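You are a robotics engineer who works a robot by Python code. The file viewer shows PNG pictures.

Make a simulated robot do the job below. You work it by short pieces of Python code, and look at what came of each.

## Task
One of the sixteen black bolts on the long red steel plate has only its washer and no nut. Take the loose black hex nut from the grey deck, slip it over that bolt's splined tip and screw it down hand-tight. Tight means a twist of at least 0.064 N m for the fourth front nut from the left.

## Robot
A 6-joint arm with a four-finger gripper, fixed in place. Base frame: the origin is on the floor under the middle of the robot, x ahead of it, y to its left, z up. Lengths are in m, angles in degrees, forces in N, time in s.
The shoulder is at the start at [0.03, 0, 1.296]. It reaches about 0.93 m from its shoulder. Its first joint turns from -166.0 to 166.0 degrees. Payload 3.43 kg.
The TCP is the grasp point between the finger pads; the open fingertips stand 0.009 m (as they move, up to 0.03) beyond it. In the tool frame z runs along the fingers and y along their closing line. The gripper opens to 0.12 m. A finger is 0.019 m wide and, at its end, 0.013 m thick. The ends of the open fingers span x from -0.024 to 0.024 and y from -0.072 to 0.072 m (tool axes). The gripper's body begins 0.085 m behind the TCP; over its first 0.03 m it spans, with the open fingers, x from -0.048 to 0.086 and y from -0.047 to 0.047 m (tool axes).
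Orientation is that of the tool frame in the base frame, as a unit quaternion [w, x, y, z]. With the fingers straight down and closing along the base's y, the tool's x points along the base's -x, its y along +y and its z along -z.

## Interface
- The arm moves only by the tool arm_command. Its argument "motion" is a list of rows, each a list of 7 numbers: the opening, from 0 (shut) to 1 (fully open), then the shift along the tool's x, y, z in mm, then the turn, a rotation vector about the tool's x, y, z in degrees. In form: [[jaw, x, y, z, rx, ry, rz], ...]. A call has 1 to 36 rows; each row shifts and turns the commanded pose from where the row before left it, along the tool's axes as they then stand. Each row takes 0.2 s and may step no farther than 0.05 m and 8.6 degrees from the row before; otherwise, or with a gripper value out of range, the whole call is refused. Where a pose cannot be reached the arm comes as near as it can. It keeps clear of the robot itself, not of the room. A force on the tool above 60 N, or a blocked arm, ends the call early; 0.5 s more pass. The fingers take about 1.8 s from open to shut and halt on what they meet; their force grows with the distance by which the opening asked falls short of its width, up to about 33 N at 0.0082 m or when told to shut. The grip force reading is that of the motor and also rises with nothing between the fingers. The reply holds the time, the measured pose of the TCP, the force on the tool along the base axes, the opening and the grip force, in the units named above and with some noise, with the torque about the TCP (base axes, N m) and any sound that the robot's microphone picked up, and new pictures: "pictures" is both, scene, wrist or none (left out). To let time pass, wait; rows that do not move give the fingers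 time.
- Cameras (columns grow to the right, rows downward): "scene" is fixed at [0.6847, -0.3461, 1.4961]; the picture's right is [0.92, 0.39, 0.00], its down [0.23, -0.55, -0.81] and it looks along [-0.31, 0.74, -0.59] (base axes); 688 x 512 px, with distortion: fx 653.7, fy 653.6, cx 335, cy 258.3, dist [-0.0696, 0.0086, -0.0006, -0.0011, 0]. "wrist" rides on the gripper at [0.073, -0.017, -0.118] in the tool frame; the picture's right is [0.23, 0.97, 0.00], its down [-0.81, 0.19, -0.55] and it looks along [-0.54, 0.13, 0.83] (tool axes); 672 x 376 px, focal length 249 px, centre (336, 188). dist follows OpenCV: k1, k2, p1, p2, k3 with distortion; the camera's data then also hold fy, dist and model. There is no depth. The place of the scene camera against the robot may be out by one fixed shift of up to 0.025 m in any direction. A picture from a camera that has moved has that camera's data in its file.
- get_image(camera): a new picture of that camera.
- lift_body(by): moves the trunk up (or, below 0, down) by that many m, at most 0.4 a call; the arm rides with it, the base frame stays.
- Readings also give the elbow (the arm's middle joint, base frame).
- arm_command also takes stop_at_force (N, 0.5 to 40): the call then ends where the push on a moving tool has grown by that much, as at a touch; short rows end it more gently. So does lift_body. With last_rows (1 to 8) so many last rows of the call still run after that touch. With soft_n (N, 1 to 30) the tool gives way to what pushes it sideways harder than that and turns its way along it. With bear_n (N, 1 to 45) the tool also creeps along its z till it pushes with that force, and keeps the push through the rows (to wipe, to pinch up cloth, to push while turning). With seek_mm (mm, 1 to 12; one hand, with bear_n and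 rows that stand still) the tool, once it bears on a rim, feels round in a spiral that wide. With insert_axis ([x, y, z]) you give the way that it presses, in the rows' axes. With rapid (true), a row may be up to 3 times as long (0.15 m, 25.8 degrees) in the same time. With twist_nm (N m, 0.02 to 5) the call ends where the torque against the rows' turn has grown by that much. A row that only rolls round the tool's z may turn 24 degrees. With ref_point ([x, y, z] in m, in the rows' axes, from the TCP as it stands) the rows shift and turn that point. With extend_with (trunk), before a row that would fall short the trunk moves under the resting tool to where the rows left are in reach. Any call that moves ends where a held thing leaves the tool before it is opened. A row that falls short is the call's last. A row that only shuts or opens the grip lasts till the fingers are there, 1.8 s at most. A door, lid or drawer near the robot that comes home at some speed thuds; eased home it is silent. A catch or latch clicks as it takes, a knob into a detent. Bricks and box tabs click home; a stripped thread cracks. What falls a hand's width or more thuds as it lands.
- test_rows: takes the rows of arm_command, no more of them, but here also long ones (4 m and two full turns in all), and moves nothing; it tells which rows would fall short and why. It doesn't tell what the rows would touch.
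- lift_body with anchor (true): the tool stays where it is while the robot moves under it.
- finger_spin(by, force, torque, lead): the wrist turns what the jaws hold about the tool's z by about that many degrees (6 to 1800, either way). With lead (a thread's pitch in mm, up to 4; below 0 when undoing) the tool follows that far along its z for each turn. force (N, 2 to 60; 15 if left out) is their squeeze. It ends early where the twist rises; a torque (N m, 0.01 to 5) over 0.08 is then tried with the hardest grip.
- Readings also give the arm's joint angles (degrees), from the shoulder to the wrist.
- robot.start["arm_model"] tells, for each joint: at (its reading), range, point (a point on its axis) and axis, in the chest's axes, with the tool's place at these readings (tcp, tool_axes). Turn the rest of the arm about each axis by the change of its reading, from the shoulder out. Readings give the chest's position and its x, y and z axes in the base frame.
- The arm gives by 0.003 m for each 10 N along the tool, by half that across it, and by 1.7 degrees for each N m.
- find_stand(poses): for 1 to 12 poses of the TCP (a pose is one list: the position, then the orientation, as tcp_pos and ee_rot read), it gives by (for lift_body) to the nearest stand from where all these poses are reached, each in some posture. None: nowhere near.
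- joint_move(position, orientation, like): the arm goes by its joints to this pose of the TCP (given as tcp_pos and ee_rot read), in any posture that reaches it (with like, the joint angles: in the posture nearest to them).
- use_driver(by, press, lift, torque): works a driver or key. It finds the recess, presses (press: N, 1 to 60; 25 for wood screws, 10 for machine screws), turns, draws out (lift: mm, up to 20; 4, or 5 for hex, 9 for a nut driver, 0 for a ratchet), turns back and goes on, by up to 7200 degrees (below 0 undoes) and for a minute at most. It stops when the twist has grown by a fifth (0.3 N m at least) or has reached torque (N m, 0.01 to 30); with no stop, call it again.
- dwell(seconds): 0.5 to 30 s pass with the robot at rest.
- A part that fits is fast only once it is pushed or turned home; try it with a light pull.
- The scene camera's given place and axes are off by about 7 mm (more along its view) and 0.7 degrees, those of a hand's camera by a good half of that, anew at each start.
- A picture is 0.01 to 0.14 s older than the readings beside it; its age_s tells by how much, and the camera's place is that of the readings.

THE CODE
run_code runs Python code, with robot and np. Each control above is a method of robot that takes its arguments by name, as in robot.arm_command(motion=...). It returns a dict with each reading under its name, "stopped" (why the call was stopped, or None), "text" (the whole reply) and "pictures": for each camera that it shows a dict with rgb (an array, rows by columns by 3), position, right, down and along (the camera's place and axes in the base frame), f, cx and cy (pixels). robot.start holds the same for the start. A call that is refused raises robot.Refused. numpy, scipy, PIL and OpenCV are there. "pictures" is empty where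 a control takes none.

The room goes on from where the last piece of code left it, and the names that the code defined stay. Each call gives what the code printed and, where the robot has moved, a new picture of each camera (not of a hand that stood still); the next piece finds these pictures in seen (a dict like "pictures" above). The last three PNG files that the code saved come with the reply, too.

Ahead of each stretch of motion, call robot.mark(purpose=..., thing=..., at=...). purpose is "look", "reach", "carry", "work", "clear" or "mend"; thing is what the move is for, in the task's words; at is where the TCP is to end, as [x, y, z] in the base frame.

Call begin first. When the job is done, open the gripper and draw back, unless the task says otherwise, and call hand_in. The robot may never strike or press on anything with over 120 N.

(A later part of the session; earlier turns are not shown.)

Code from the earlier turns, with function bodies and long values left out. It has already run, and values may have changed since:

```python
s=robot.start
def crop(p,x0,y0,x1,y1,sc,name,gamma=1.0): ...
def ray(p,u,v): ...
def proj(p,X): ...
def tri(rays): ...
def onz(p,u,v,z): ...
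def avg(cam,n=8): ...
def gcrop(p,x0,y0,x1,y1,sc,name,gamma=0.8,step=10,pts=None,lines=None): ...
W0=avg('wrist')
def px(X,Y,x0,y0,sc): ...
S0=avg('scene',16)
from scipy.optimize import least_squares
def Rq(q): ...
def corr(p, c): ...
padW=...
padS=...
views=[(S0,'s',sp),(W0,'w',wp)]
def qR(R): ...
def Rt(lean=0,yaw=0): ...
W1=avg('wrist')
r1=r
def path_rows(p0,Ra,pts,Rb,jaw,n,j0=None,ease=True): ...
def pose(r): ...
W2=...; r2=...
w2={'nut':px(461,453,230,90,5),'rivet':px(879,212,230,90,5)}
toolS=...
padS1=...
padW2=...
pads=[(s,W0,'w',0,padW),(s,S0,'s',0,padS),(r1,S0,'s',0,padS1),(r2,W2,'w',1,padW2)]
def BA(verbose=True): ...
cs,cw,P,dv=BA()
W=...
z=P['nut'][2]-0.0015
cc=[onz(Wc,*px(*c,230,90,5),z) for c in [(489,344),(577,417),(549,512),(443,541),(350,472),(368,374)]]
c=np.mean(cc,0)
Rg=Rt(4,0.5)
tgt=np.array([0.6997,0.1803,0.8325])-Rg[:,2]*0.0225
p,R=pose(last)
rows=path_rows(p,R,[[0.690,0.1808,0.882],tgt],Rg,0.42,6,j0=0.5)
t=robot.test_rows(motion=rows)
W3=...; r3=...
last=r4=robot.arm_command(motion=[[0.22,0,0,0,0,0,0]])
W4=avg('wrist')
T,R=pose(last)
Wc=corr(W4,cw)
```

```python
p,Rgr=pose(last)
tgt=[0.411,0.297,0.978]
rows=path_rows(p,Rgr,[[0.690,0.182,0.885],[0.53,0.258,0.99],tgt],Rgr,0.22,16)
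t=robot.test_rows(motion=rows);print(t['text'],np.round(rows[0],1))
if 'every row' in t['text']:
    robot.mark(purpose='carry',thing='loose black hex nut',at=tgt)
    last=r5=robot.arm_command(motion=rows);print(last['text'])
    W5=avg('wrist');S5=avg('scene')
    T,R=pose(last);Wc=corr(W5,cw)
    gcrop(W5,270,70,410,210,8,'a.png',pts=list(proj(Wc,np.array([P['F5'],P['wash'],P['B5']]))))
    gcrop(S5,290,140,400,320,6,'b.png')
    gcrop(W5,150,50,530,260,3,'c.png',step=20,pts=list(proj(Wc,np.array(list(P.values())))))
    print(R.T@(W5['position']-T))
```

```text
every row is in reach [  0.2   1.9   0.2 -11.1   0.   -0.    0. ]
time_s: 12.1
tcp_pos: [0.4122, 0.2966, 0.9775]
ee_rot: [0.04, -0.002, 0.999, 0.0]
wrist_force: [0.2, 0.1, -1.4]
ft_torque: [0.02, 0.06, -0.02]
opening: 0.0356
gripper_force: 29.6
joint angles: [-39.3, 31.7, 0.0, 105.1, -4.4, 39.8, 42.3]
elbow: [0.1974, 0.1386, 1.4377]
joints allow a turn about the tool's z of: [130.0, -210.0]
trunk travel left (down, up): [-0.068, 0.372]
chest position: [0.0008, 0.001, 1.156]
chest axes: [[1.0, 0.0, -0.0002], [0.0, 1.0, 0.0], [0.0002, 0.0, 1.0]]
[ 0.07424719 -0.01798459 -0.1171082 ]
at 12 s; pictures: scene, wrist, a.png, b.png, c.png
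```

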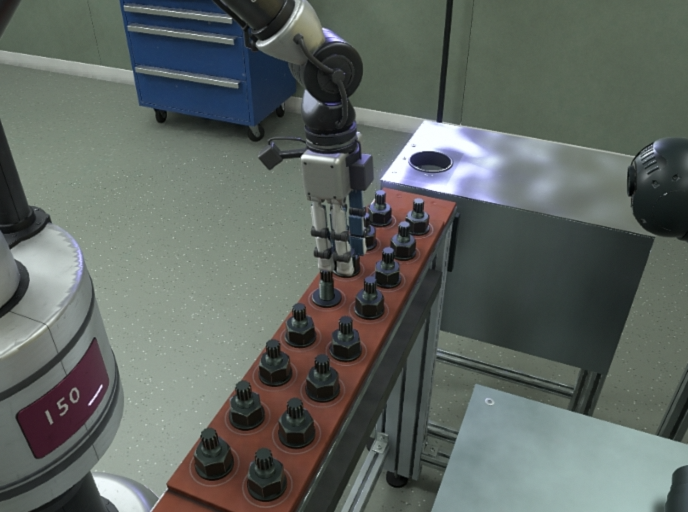

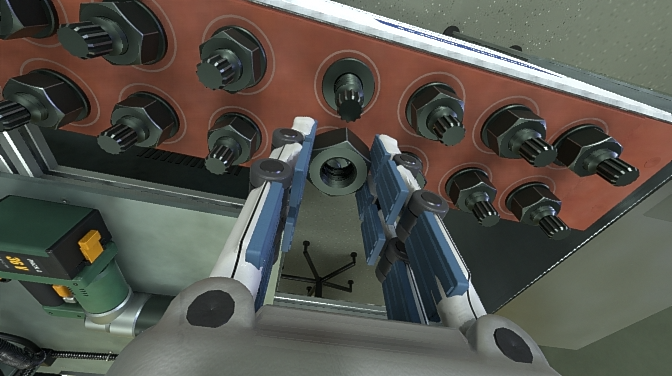

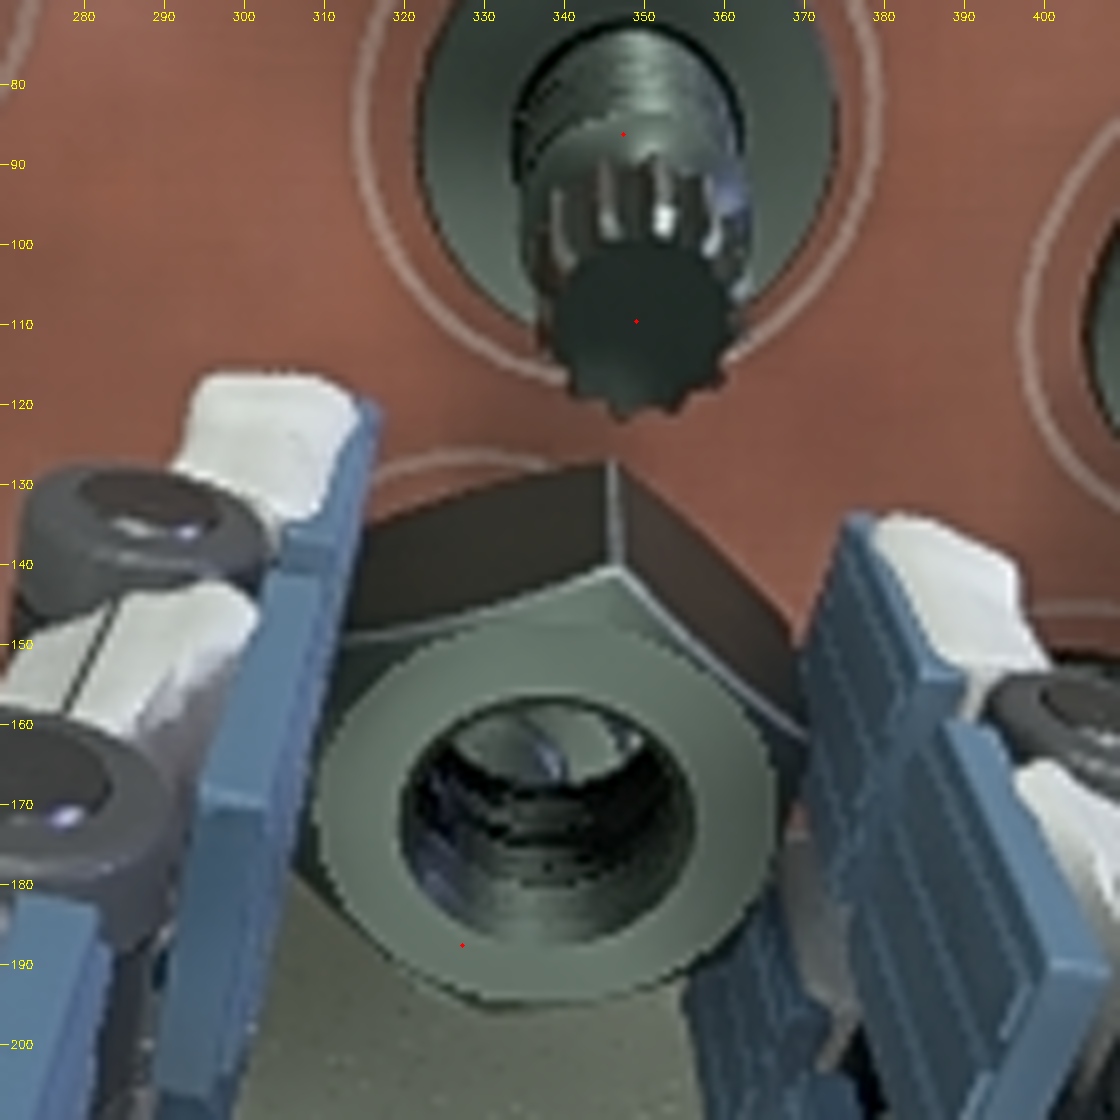

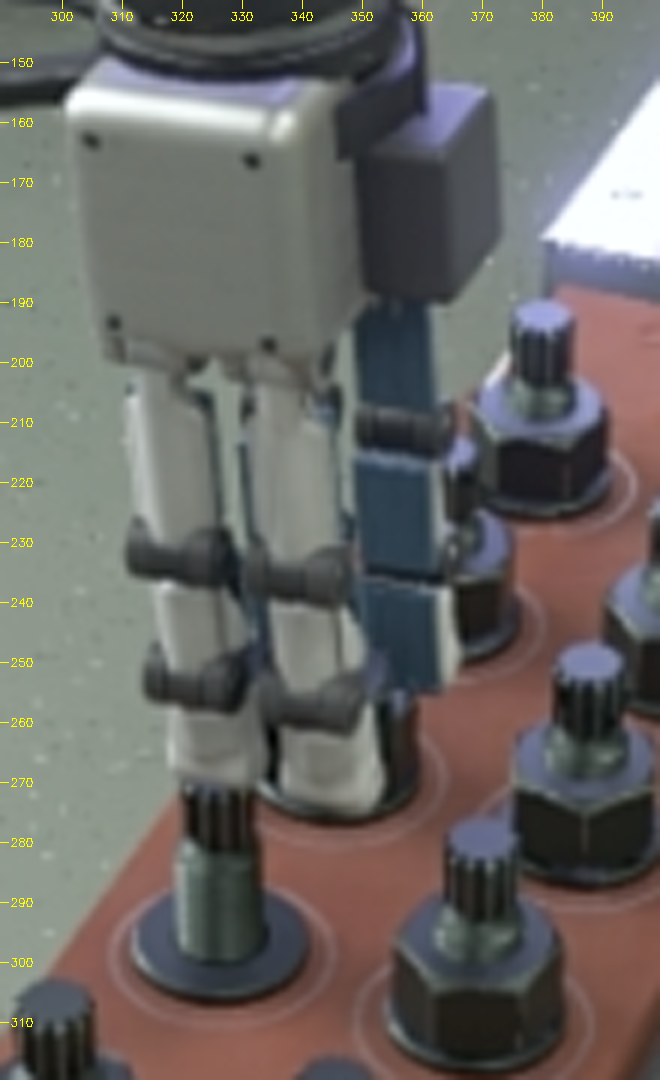

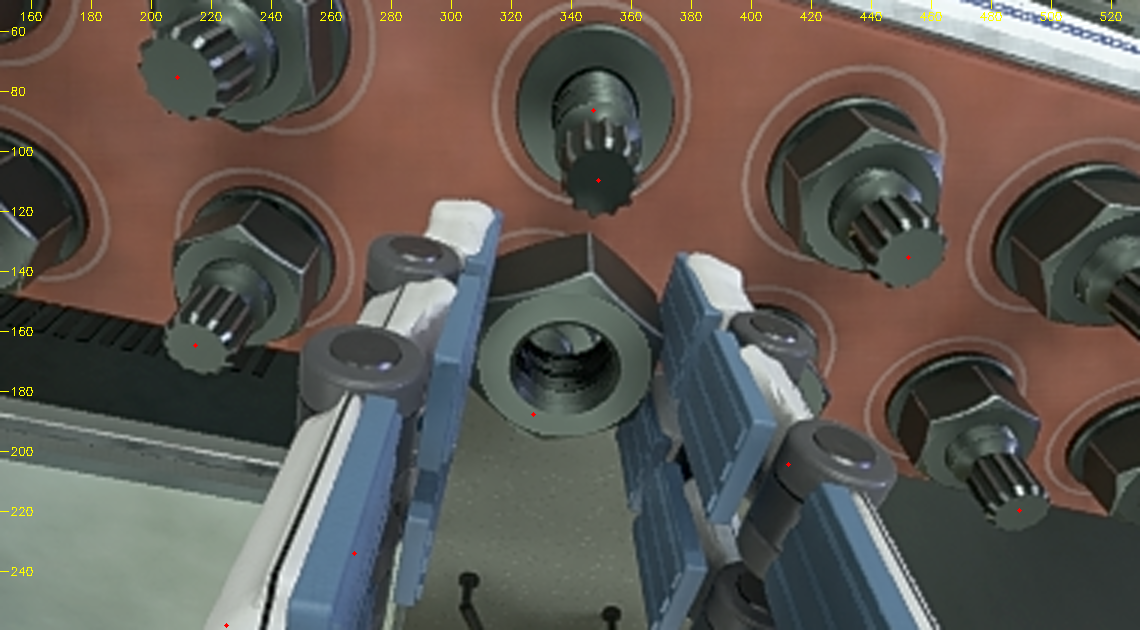

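```python
w5={'F5':px(643,326,270,70,8),'wash':px(596,114,150,50,3),'F4':px(179,80,150,50,3),'B4':px(197,345,150,50,3),'F6':px(911,258,150,50,3),'B7':px(1018,509,150,50,3)}
def circ(p,pts,z):
    Q=np.array([onz(p,u,v,z)[:2] for u,v in pts])
    A=np.c_[2*Q,np.ones(len(Q))];x=np.linalg.lstsq(A,(Q**2).sum(1),rcond=None)[0]
    return np.r_[x[:2],z],np.sqrt(x[2]+x[:2]@x[:2])
c3,_=circ(corr(W3,cw),[px(*c,250,80,6) for c in[(408,552),(520,461),(631,553),(520,648)]],P['nut'][2])
w3={'nut':proj(corr(W3,cw),c3)[0],'rivet':(457.3,103.2)}
views+= [(W3,'w',w3),(W5,'w',w5)]
toolS+=[(r3,{k:px(*v,470,360,7) for k,v in {'a':(281,49),'b':(517,101),'c':(260,243),'d':(488,296)}.items()}),(r5,{k:px(*v,290,140,6) for k,v in {'a':(91,140),'b':(251,160),'c':(113,322),'d':(268,344)}.items()})]
cs,cw,P,dv=BA()
h=corr(W3,cw+dv[4])['position'][2]-P['nut'][2]
Wc=corr(W5,cw+dv[5])
zt=Wc['position'][2]-h
cn,rn=circ(Wc,[px(*c,270,70,8) for c in[(400,816),(546,696),(695,818),(548,944)]],zt)
co,ro=circ(Wc,[px(*c,270,70,8) for c in[(314,815),(546,620),(778,818),(548,1009)]],zt)
T,R=pose(last)
print('nut',cn,rn,co,ro,'tool',R.T@(cn-T))
print('tip',onz(Wc,*w5['F5'],P['F5'][2]),circ(Wc,[px(*c,270,70,8) for c in[(622,420),(677,414),(722,382),(570,392),(549,345),(738,325),(665,236),(612,240)]],P['F5'][2]))
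Sc=corr(S0,cs)
for z in np.arange(0.874,0.93,0.005): print(round(z,3),proj(Sc,[*P['F5'][:2],z]).round(1),proj(corr(W1,cw+dv[2]),[P['F5'][0]-0.011,P['F5'][1],z]).round(1))
gcrop(S0,305,258,350,312,16,'a.png',step=5)
```

```text
cost 60.03481726627422 268
cs [ -4.2  14.1 -22.1] [-0.75 -0.31  0.24]
cw [-1.5  0.7  1.9] [0.18 0.44 0.03] [0.4 0.7 1. ]
g [23.5  4.5 27.2 61.3  8.6 30.8 26.9]
[[  17.6  -44.4 -141.7]
 [ -17.5  -44.5 -141.7]
 [  17.5  -44.   -99.3]
 [ -17.6  -44.7  -99.9]]
[[ 0.   0.   0.   0.   0.  -0. ]
 [-0.  -0.   0.2 -0.4  0.6  0.1]
 [-0.1 -1.   0.1  1.2 -0.5 -0.1]
 [-0.1  0.1 -0.  -0.2 -0.4 -0.3]
 [ 0.4  0.2  0.1 -0.3  0.5  0.6]
 [-0.4 -0.2 -0.1  0.2 -0.4  0.2]]
B1 [ 0.4537 -0.0159  0.9251] [0.8 0.7 1.3]
B4 [0.4542 0.2088 0.9254] [0.5 0.4 1.2]
B5 [0.4548 0.2983 0.9254] [0.5 0.5 1.2]
B6 [0.4546 0.3735 0.9253] [0.5 0.6 1.2]
B7 [0.4545 0.4479 0.9251] [0.6 0.9 1.3]
F1 [ 0.3872 -0.0167  0.9259] [0.8 1.  1.4]
F2 [0.3871 0.0592 0.9252] [0.7 0.6 1.3]
F4 [0.3882 0.2085 0.9252] [0.4 0.5 1.2]
F5 [0.3878 0.2982 0.9253] [0.4 0.4 1.3]
F6 [0.3877 0.3736 0.9253] [0.4 0.6 1.2]
F7 [0.3877 0.4479 0.9253] [0.6 0.8 1.2]
nut [0.7004 0.1801 0.8417] [0.8 0.5 1.5]
rivet [0.6505 0.2402 0.8197] [0.6 0.7 1.5]
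wash [0.3875 0.2983 0.8738] [0.4 0.4 1.4]
nut [0.41259488 0.29643292 0.96404082] 0.011115678873392057 [0.41287318 0.29637417 0.96404082] 0.017444019300833783 tool [ 0.00068314 -0.0001665   0.01344764]
tip [0.38775536 0.29816624 0.92530789] (array([0.38815212, 0.29828193, 0.92530789]), np.float64(0.007948560959775093))
0.874 [[326.5 295.8]] [[324.8 179.6]]
0.879 [[326.4 293.2]] [[324.6 182.1]]
0.884 [[326.4 290.6]] [[324.5 184.7]]
0.889 [[326.3 288. ]] [[324.3 187.4]]
0.894 [[326.3 285.3]] [[324.2 190.1]]
0.899 [[326.2 282.7]] [[324. 193.]]
0.904 [[326.2 280. ]] [[323.8 195.9]]
0.909 [[326.1 277.3]] [[323.6 199. ]]
0.914 [[326.1 274.6]] [[323.4 202.2]]
0.919 [[326.  271.8]] [[323.2 205.5]]
0.924 [[326.  269.1]] [[323.  208.9]]
0.929 [[325.9 266.3]] [[322.8 212.4]]
at 12 s; pictures: a.png
```

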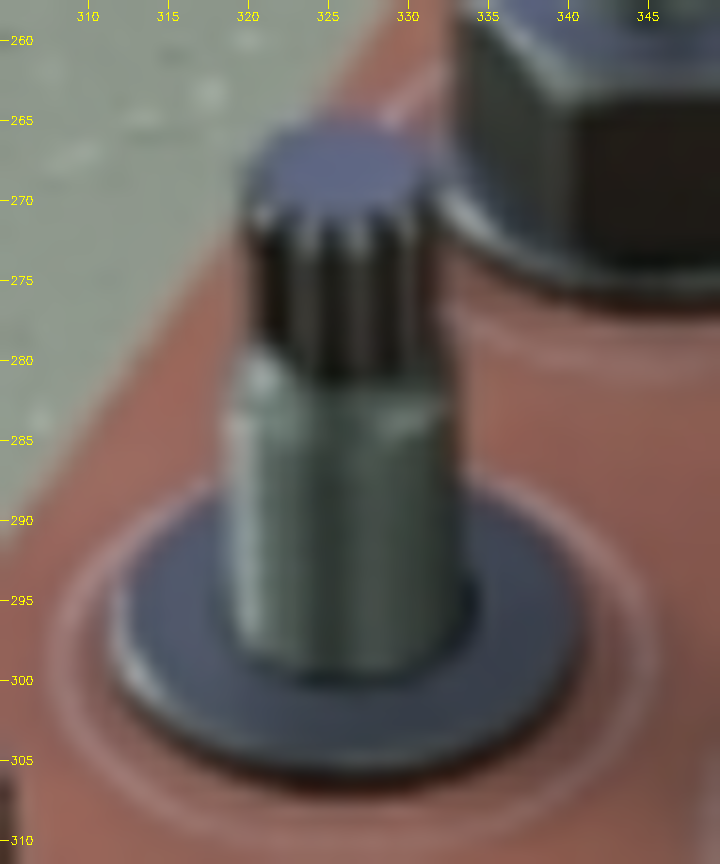

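```python
p,R=pose(last)
nut_t=R.T@((cn+co)/2-p)
B=np.array([0.3879,0.2982])
tgt=[0.3874,0.2984,0.965]
rows=path_rows(p,R,[[0.394,0.298,0.972],tgt],Rgr,0.22,5)
robot.mark(purpose='carry',thing='loose black hex nut',at=[0.3874,0.2984,0.938])
last=r6=robot.arm_command(motion=rows);print(last['text'])
W6=avg('wrist');S6=avg('scene')
T,R=pose(last);Wc=corr(W6,cw+dv[5])
print('nut top',T+R@nut_t, onz(Wc,*proj(corr(W5,cw+dv[5]),(cn+co)/2)[0],Wc['position'][2]-h))
gcrop(W6,270,70,410,210,8,'a.png',pts=list(proj(Wc,np.array([P['F5'],P['wash'],P['B5']]))))
gcrop(W6,150,50,530,280,3,'c.png',step=20,pts=list(proj(Wc,np.array(list(P.values())))))
```

```text
time_s: 13.4
tcp_pos: [0.388, 0.2979, 0.9662]
ee_rot: [0.04, -0.002, 0.999, 0.0]
wrist_force: [0.9, -0.3, -0.9]
ft_torque: [0.02, -0.01, 0.03]
opening: 0.0356
gripper_force: 28.9
joint angles: [-41.4, 30.9, 0.0, 109.4, -5.0, 36.5, 45.2]
elbow: [0.1899, 0.141, 1.4403]
joints allow a turn about the tool's z of: [120.0, -210.0]
trunk travel left (down, up): [-0.068, 0.372]
chest position: [0.0006, 0.0011, 1.156]
chest axes: [[1.0, 0.0, 0.0], [0.0, 1.0, -0.0001], [0.0, 0.0001, 1.0]]
nut top [0.38853403 0.29770354 0.95274082] [0.38891543 0.29809484 0.95253778]
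at 13 s; pictures: scene, wrist, a.png, c.png
```

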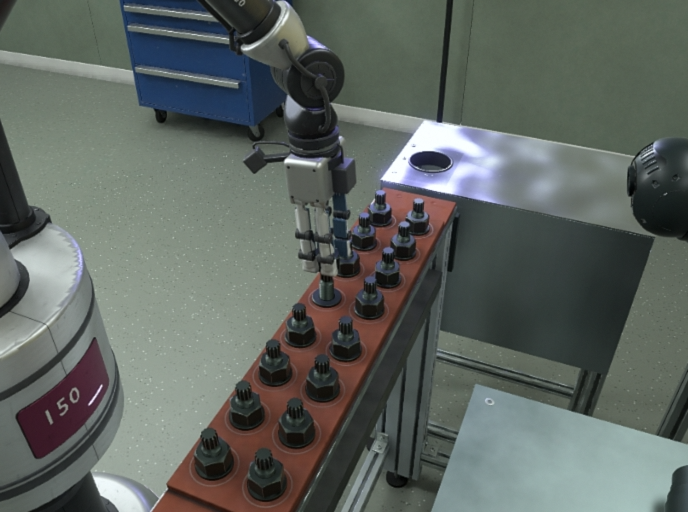

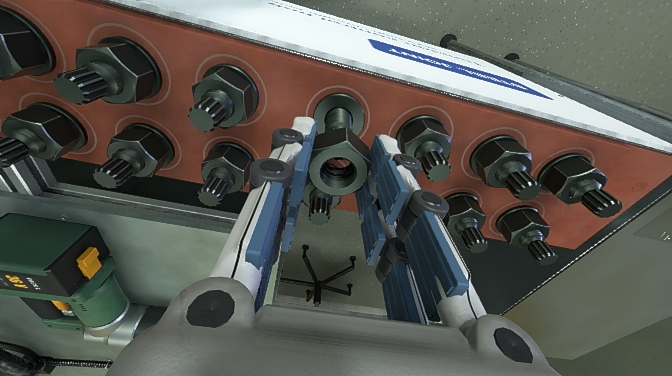

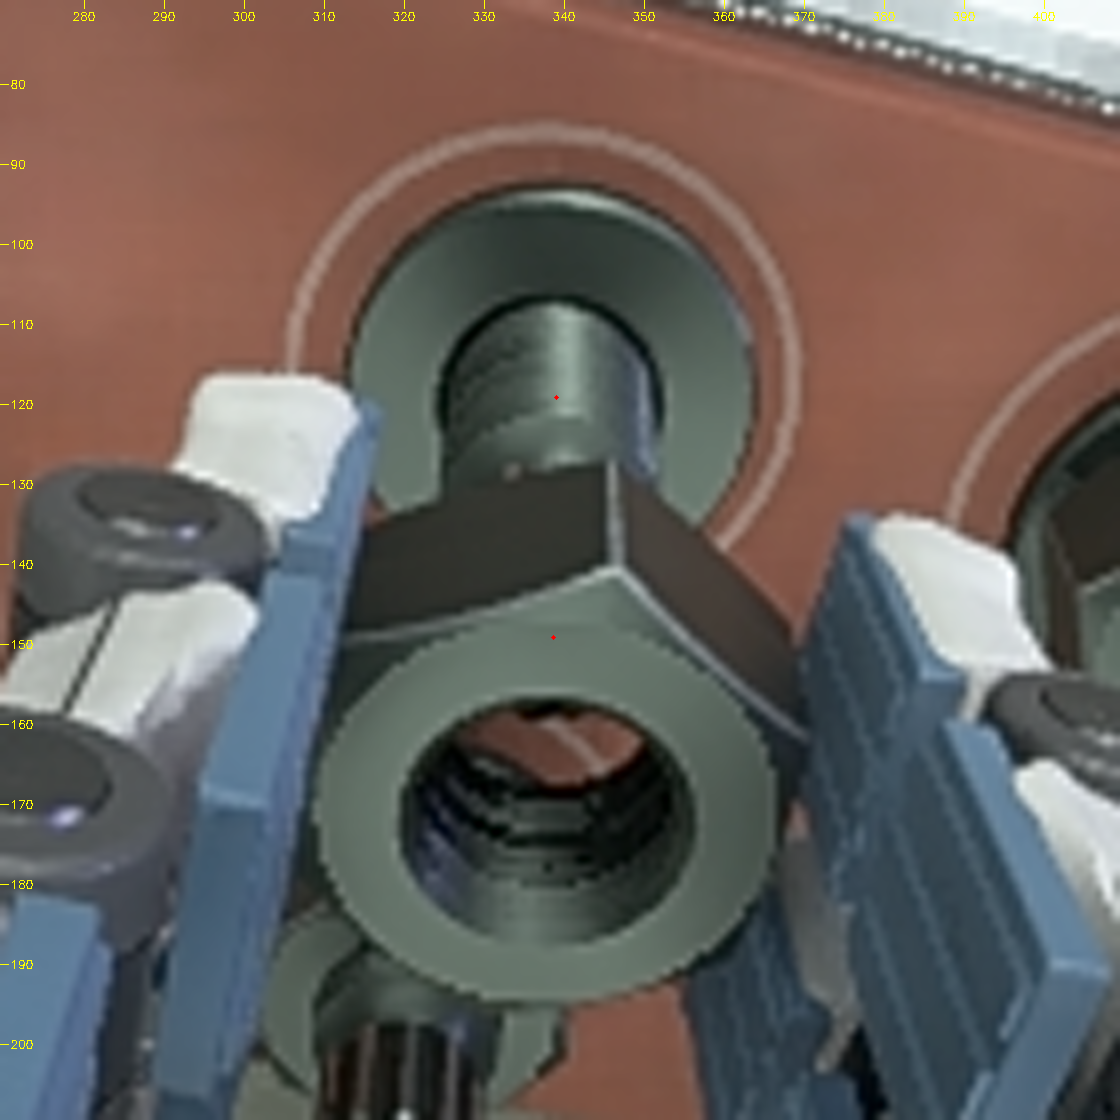

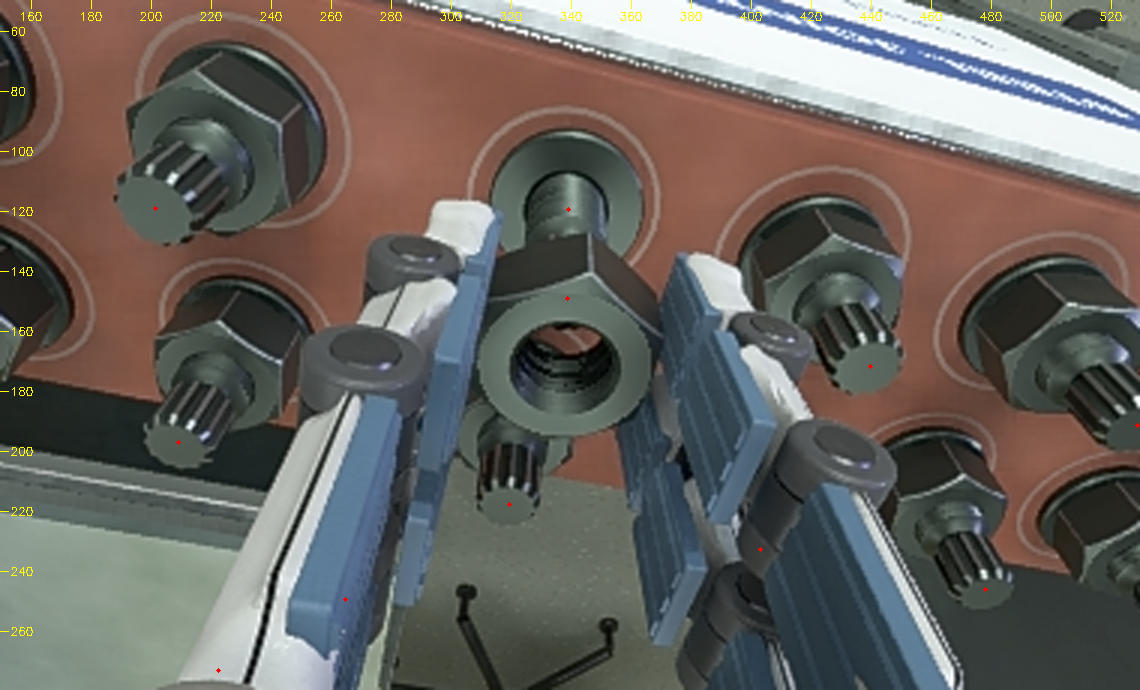

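```python
p,R=pose(last)
steps=[[-0.7,0.1,-2]]+[[0,0,-2]]*3+[[0,0,-3.5]]*4+[[0,0,-1.2]]*12
rows=[[0.22,*map(float,R.T@np.array(d)),0,0,0] for d in steps]
last=r7=robot.arm_command(motion=rows,stop_at_force=3.5);print(last['text'])
def look(extra=None):
    global W,S
    W=avg('wrist');S=avg('scene')
    T,R=pose(last);Wc=corr(W,cw+dv[5])
    gcrop(W,260,90,420,230,7,'a.png',pts=list(proj(Wc,np.array([P['F5'],P['wash'],P['B5']]))))
    gcrop(S,270,220,400,340,8,'b.png')
look()
T,R=pose(last);print('nut top',T+R@nut_t)
```

```text
time_s: 16.5
tcp_pos: [0.386, 0.2978, 0.9391]
ee_rot: [0.041, -0.003, 0.999, -0.001]
wrist_force: [-0.1, -0.2, -1.9]
ft_torque: [-0.1, -0.08, -0.01]
opening: 0.036
gripper_force: 29.5
joint angles: [-41.6, 33.9, 0.0, 110.2, -5.9, 32.5, 46.3]
elbow: [0.201, 0.1528, 1.4291]
joints allow a turn about the tool's z of: [120.0, -220.0]
trunk travel left (down, up): [-0.068, 0.372]
chest position: [0.0008, 0.001, 1.156]
chest axes: [[1.0, 0.0, -0.0002], [0.0, 1.0, 0.0], [0.0002, 0.0, 1.0]]
stopped in row 13: the force on the tool changed by as much as was asked; the commanded pose now lies on the row's line, as far along as the tool got
nut top [0.38656139 0.29757667 0.92564235]
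at 17 s; pictures: scene, wrist, a.png, b.png
```

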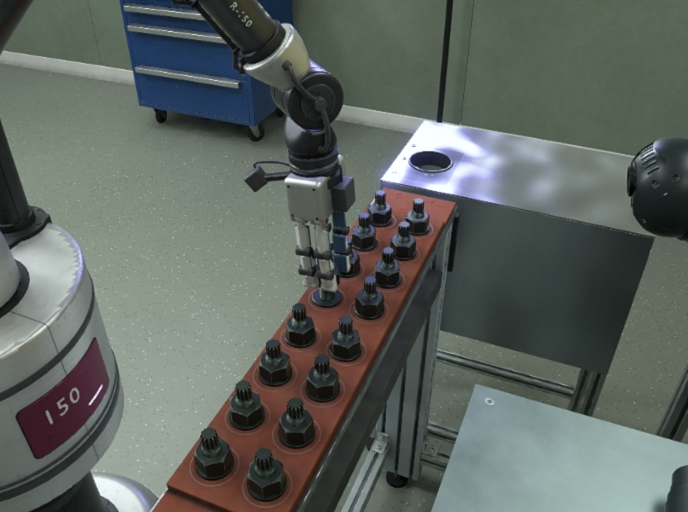

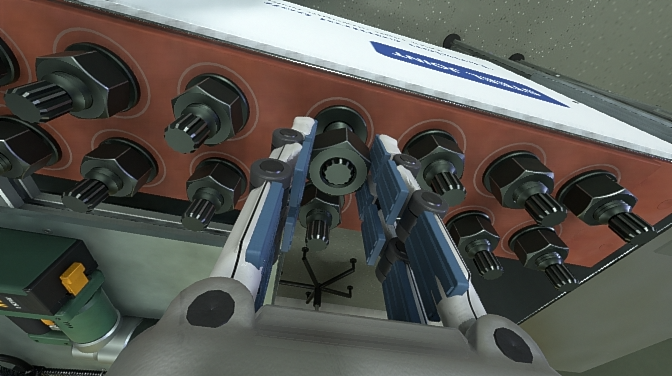

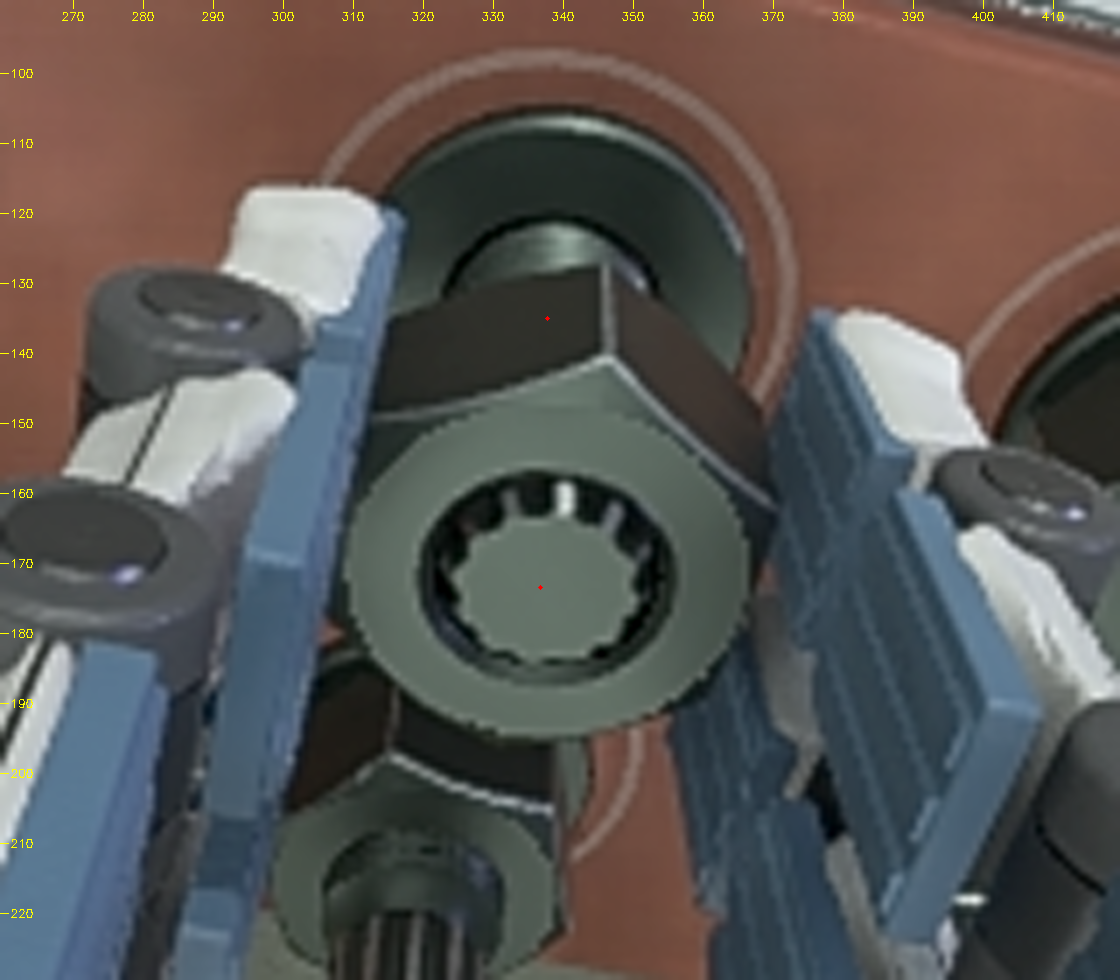

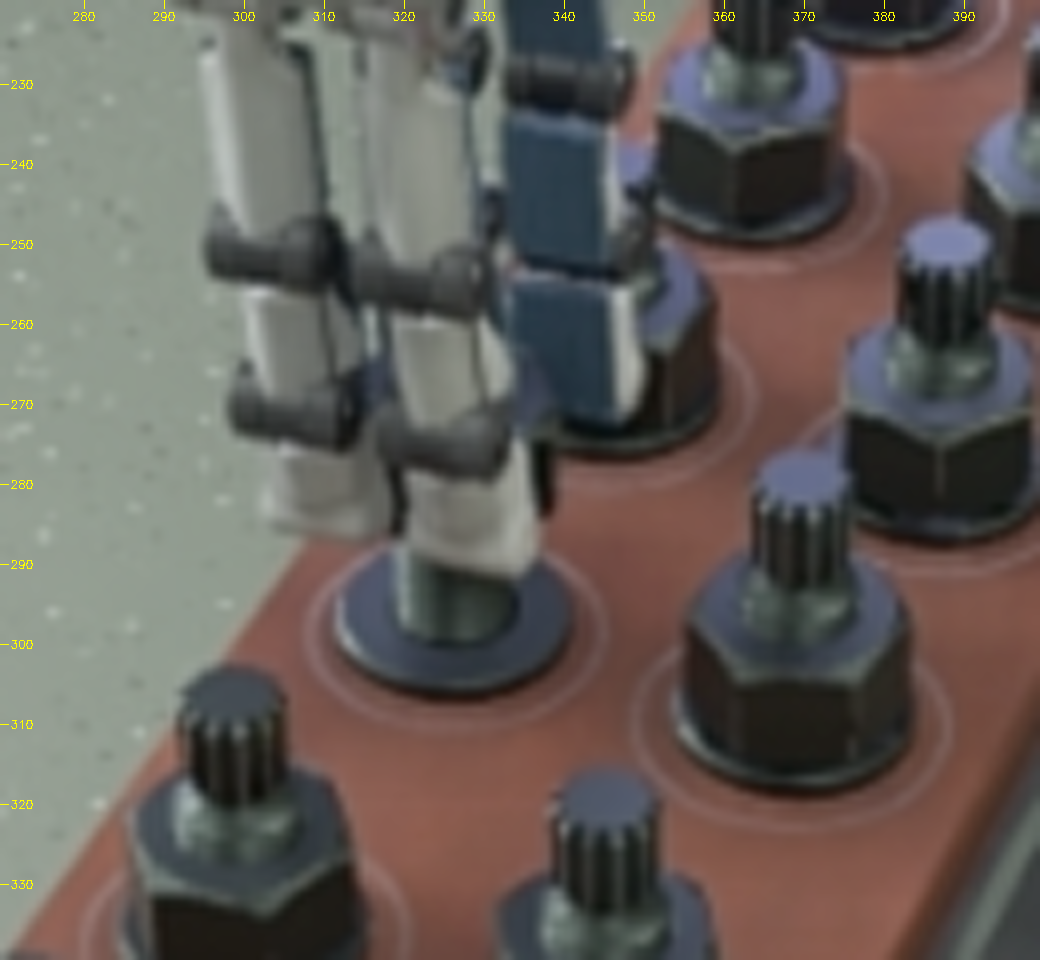

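```python
p,R=pose(last)
ax=R.T@np.array([0,0,-1.]);ref=nut_t+ax*0.011
rows=[[0.22,0,0,0,*map(float,ax*90/11)] for i in range(11)]
rows[0][1:4]=map(float,R.T@np.array([0.9,0.3,-0.5]))
robot.mark(purpose='work',thing='loose black hex nut',at=[0.3875,0.298,0.938])
last=r8=robot.arm_command(motion=rows,ref_point=list(map(float,ref)),bear_n=3,twist_nm=0.2);print(last['text'])
look()
T,R=pose(last);print('nut top',T+R@nut_t,R@ax)
```

```text
time_s: 19.2
tcp_pos: [0.3871, 0.2988, 0.9384]
ee_rot: [0.026, 0.705, 0.709, -0.029]
wrist_force: [0.0, 0.5, -0.2]
ft_torque: [0.02, 0.03, -0.01]
opening: 0.036
gripper_force: 29.3
joint angles: [-41.6, 37.5, 0.0, 103.2, -4.8, 42.6, 134.9]
elbow: [0.2141, 0.1635, 1.4169]
joints allow a turn about the tool's z of: [30.0, -300.0]
trunk travel left (down, up): [-0.068, 0.372]
chest position: [0.0006, 0.001, 1.156]
chest axes: [[1.0, 0.0, 0.0], [0.0, 1.0, 0.0], [0.0, 0.0, 1.0]]
nut top [0.38684634 0.29829625 0.92494061] [-0.00223531  0.00427511 -0.99998836]
at 19 s; pictures: scene, wrist, a.png, b.png
```

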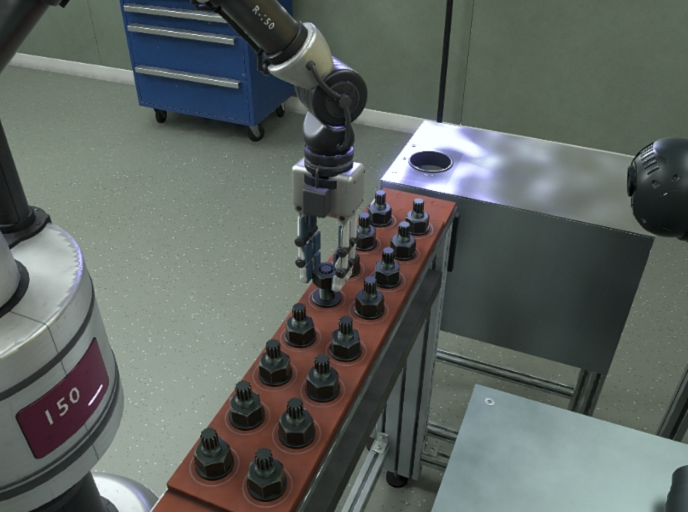

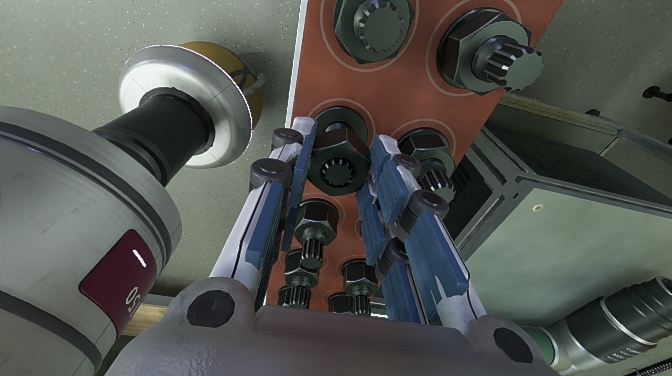

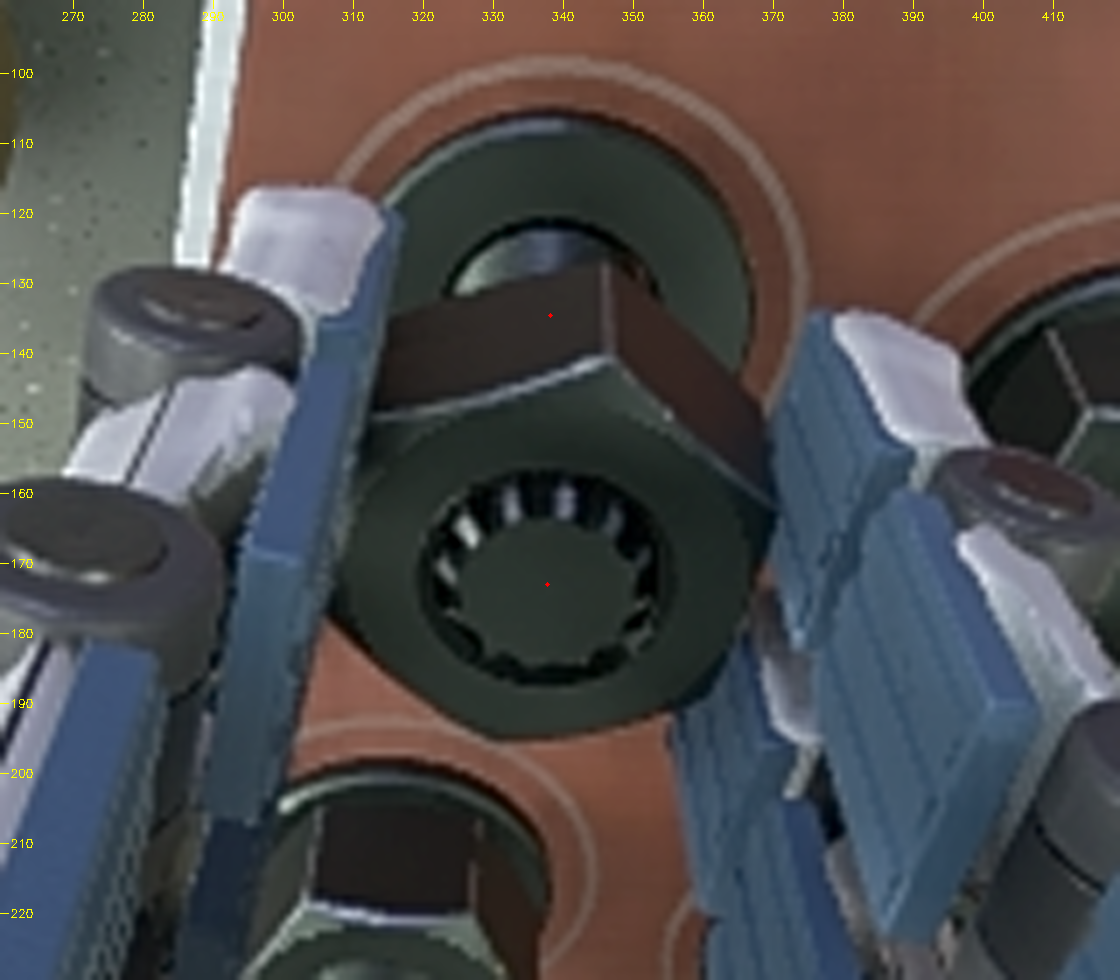

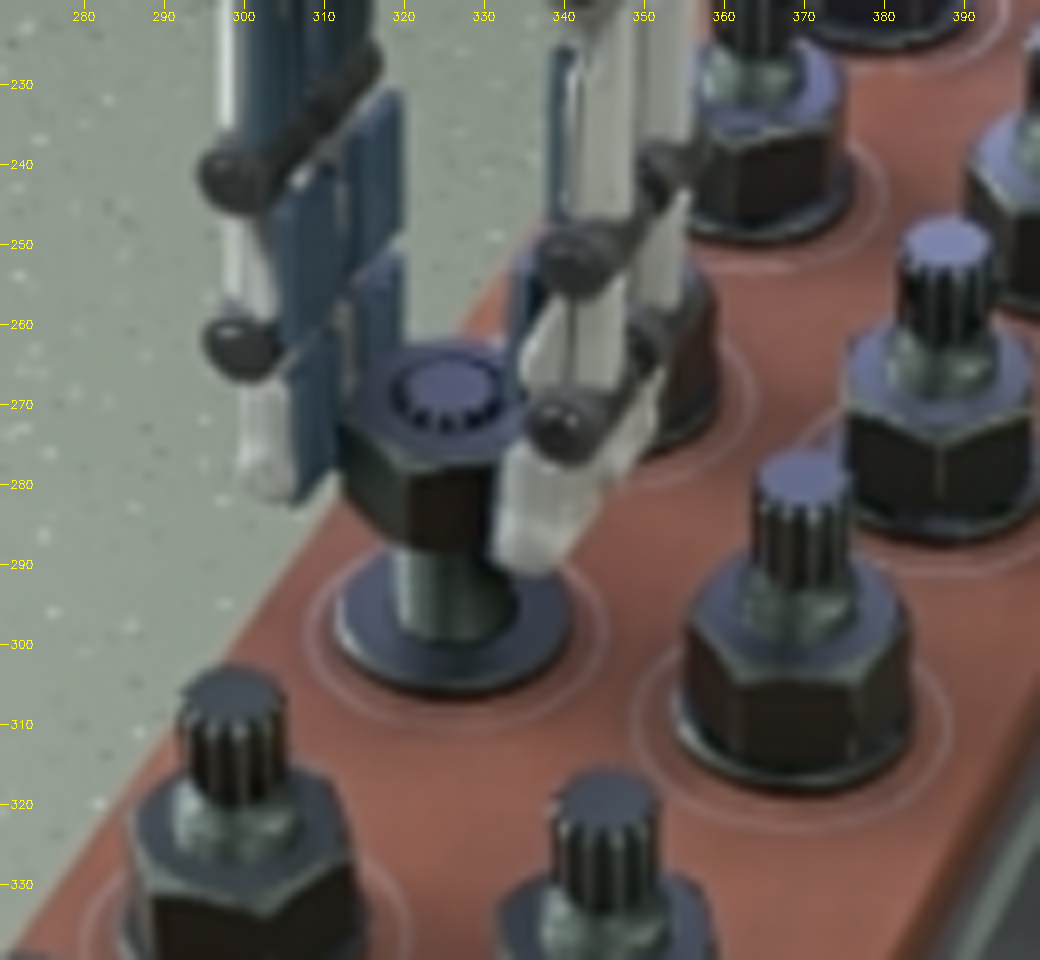

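```python
p,R=pose(last)
J=0.047/0.12
rows=[[J,0,0,0,0,0,0]]+path_rows(p,R,[[0.3873,0.2979,0.9393]],Rt(0,-66),J,3,ease=False)+[[J,0,0,0,0,0,-a] for a in (20,24,24,24,24,24,16)]
last=r9=robot.arm_command(motion=rows);print(last['text'])
look()
T,R=pose(last);print(R[:,2])
```

```text
time_s: 22.2
tcp_pos: [0.3884, 0.2972, 0.9388]
ee_rot: [0.001, 0.71, -0.704, -0.002]
wrist_force: [-0.5, 0.1, -0.7]
ft_torque: [-0.02, -0.02, -0.01]
opening: 0.0463
gripper_force: 0.0
joint angles: [-39.7, 35.8, 0.0, 106.3, 0.2, 38.1, -50.9]
elbow: [0.2145, 0.1505, 1.4216]
joints allow a turn about the tool's z of: [220.0, -120.0]
trunk travel left (down, up): [-0.068, 0.372]
chest position: [0.0006, 0.001, 1.156]
chest axes: [[1.0, 0.0, 0.0], [0.0, 1.0, 0.0], [0.0, 0.0, 1.0]]
[-0.00424919  0.00139639 -0.99999   ]
at 22 s; pictures: scene, wrist, a.png, b.png
```

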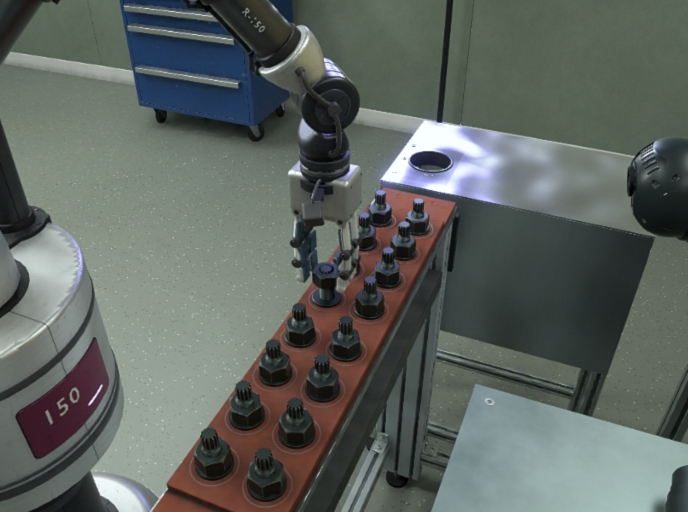

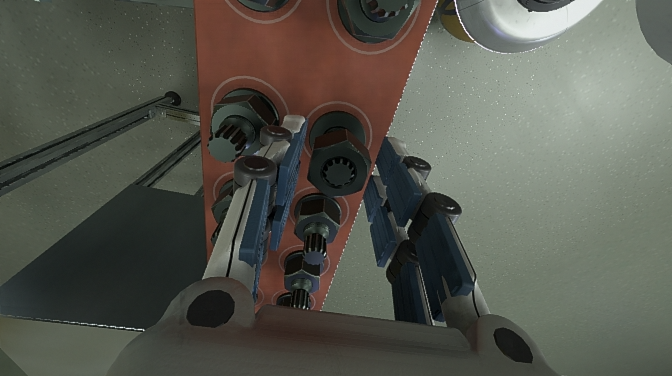

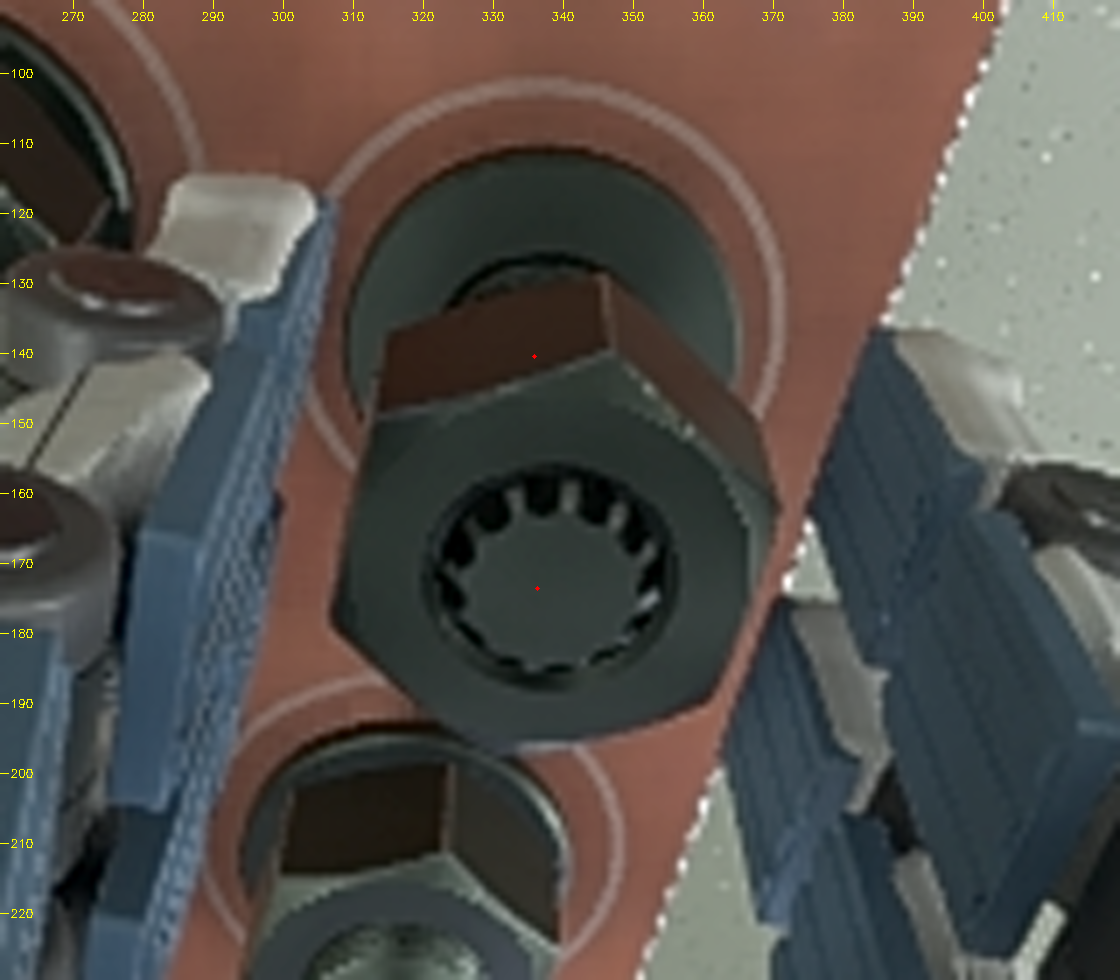

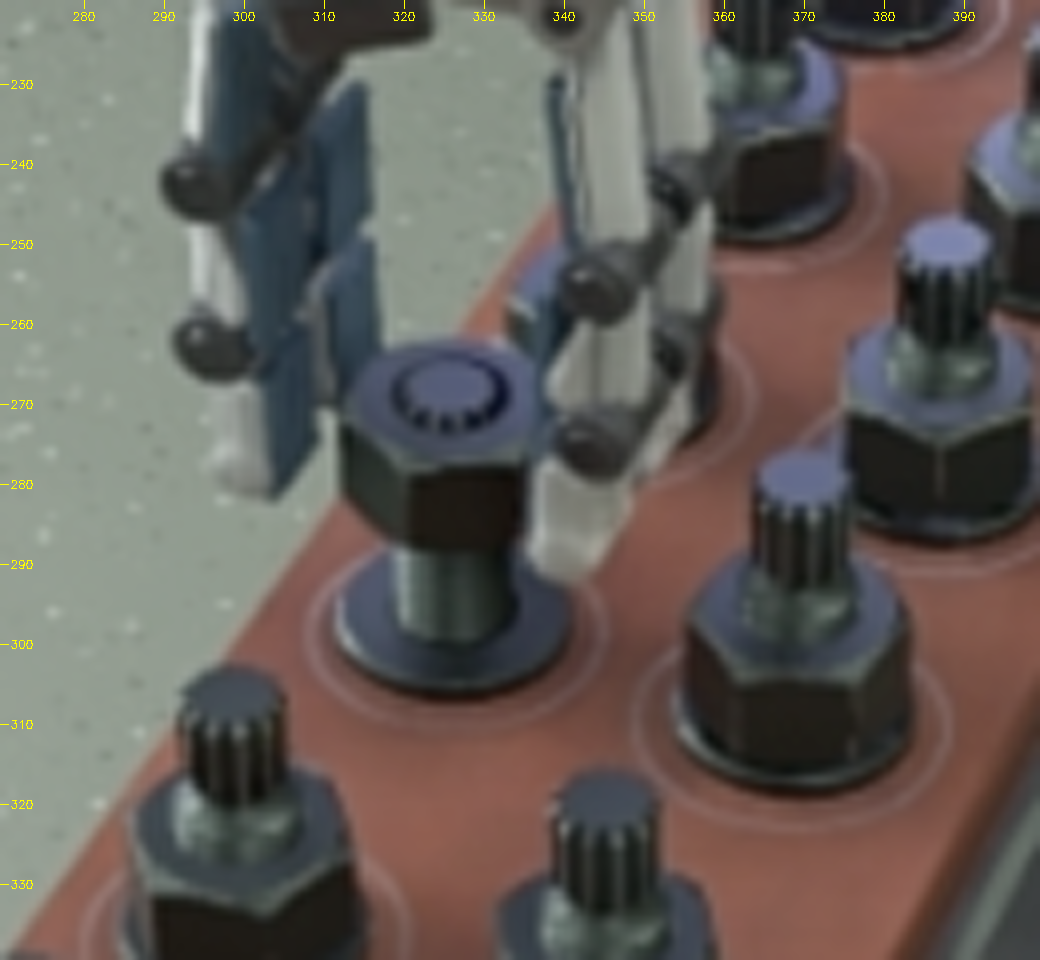

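```python
robot.mark(purpose='work',thing='loose black hex nut',at=[0.388,0.2975,0.934])
last=r10=robot.finger_spin(by=720,force=15,lead=2.5);print(last['text'])
look()
```

```text
time_s: 47.9
tcp_pos: [0.3879, 0.297, 0.9338]
ee_rot: [-0.003, 0.709, 0.705, 0.005]
wrist_force: [-0.8, -0.2, 0.3]
mean force: [-0.11, -0.05, 0.16]
ft_torque: [-0.02, -0.02, 0.01]
opening: 0.0543
gripper_force: 0.1
joint angles: [-39.6, 36.0, 0.0, 107.2, 0.6, 36.3, 129.4]
elbow: [0.213, 0.1515, 1.4223]
trunk travel left (down, up): [-0.068, 0.372]
chest position: [0.0006, 0.001, 1.156]
chest axes: [[1.0, 0.0, 0.0], [0.0, 1.0, 0.0], [0.0, 0.0, 1.0]]
fingers rolled: 720.0
strokes: 5
at 48 s; pictures: scene, wrist, a.png, b.png
```

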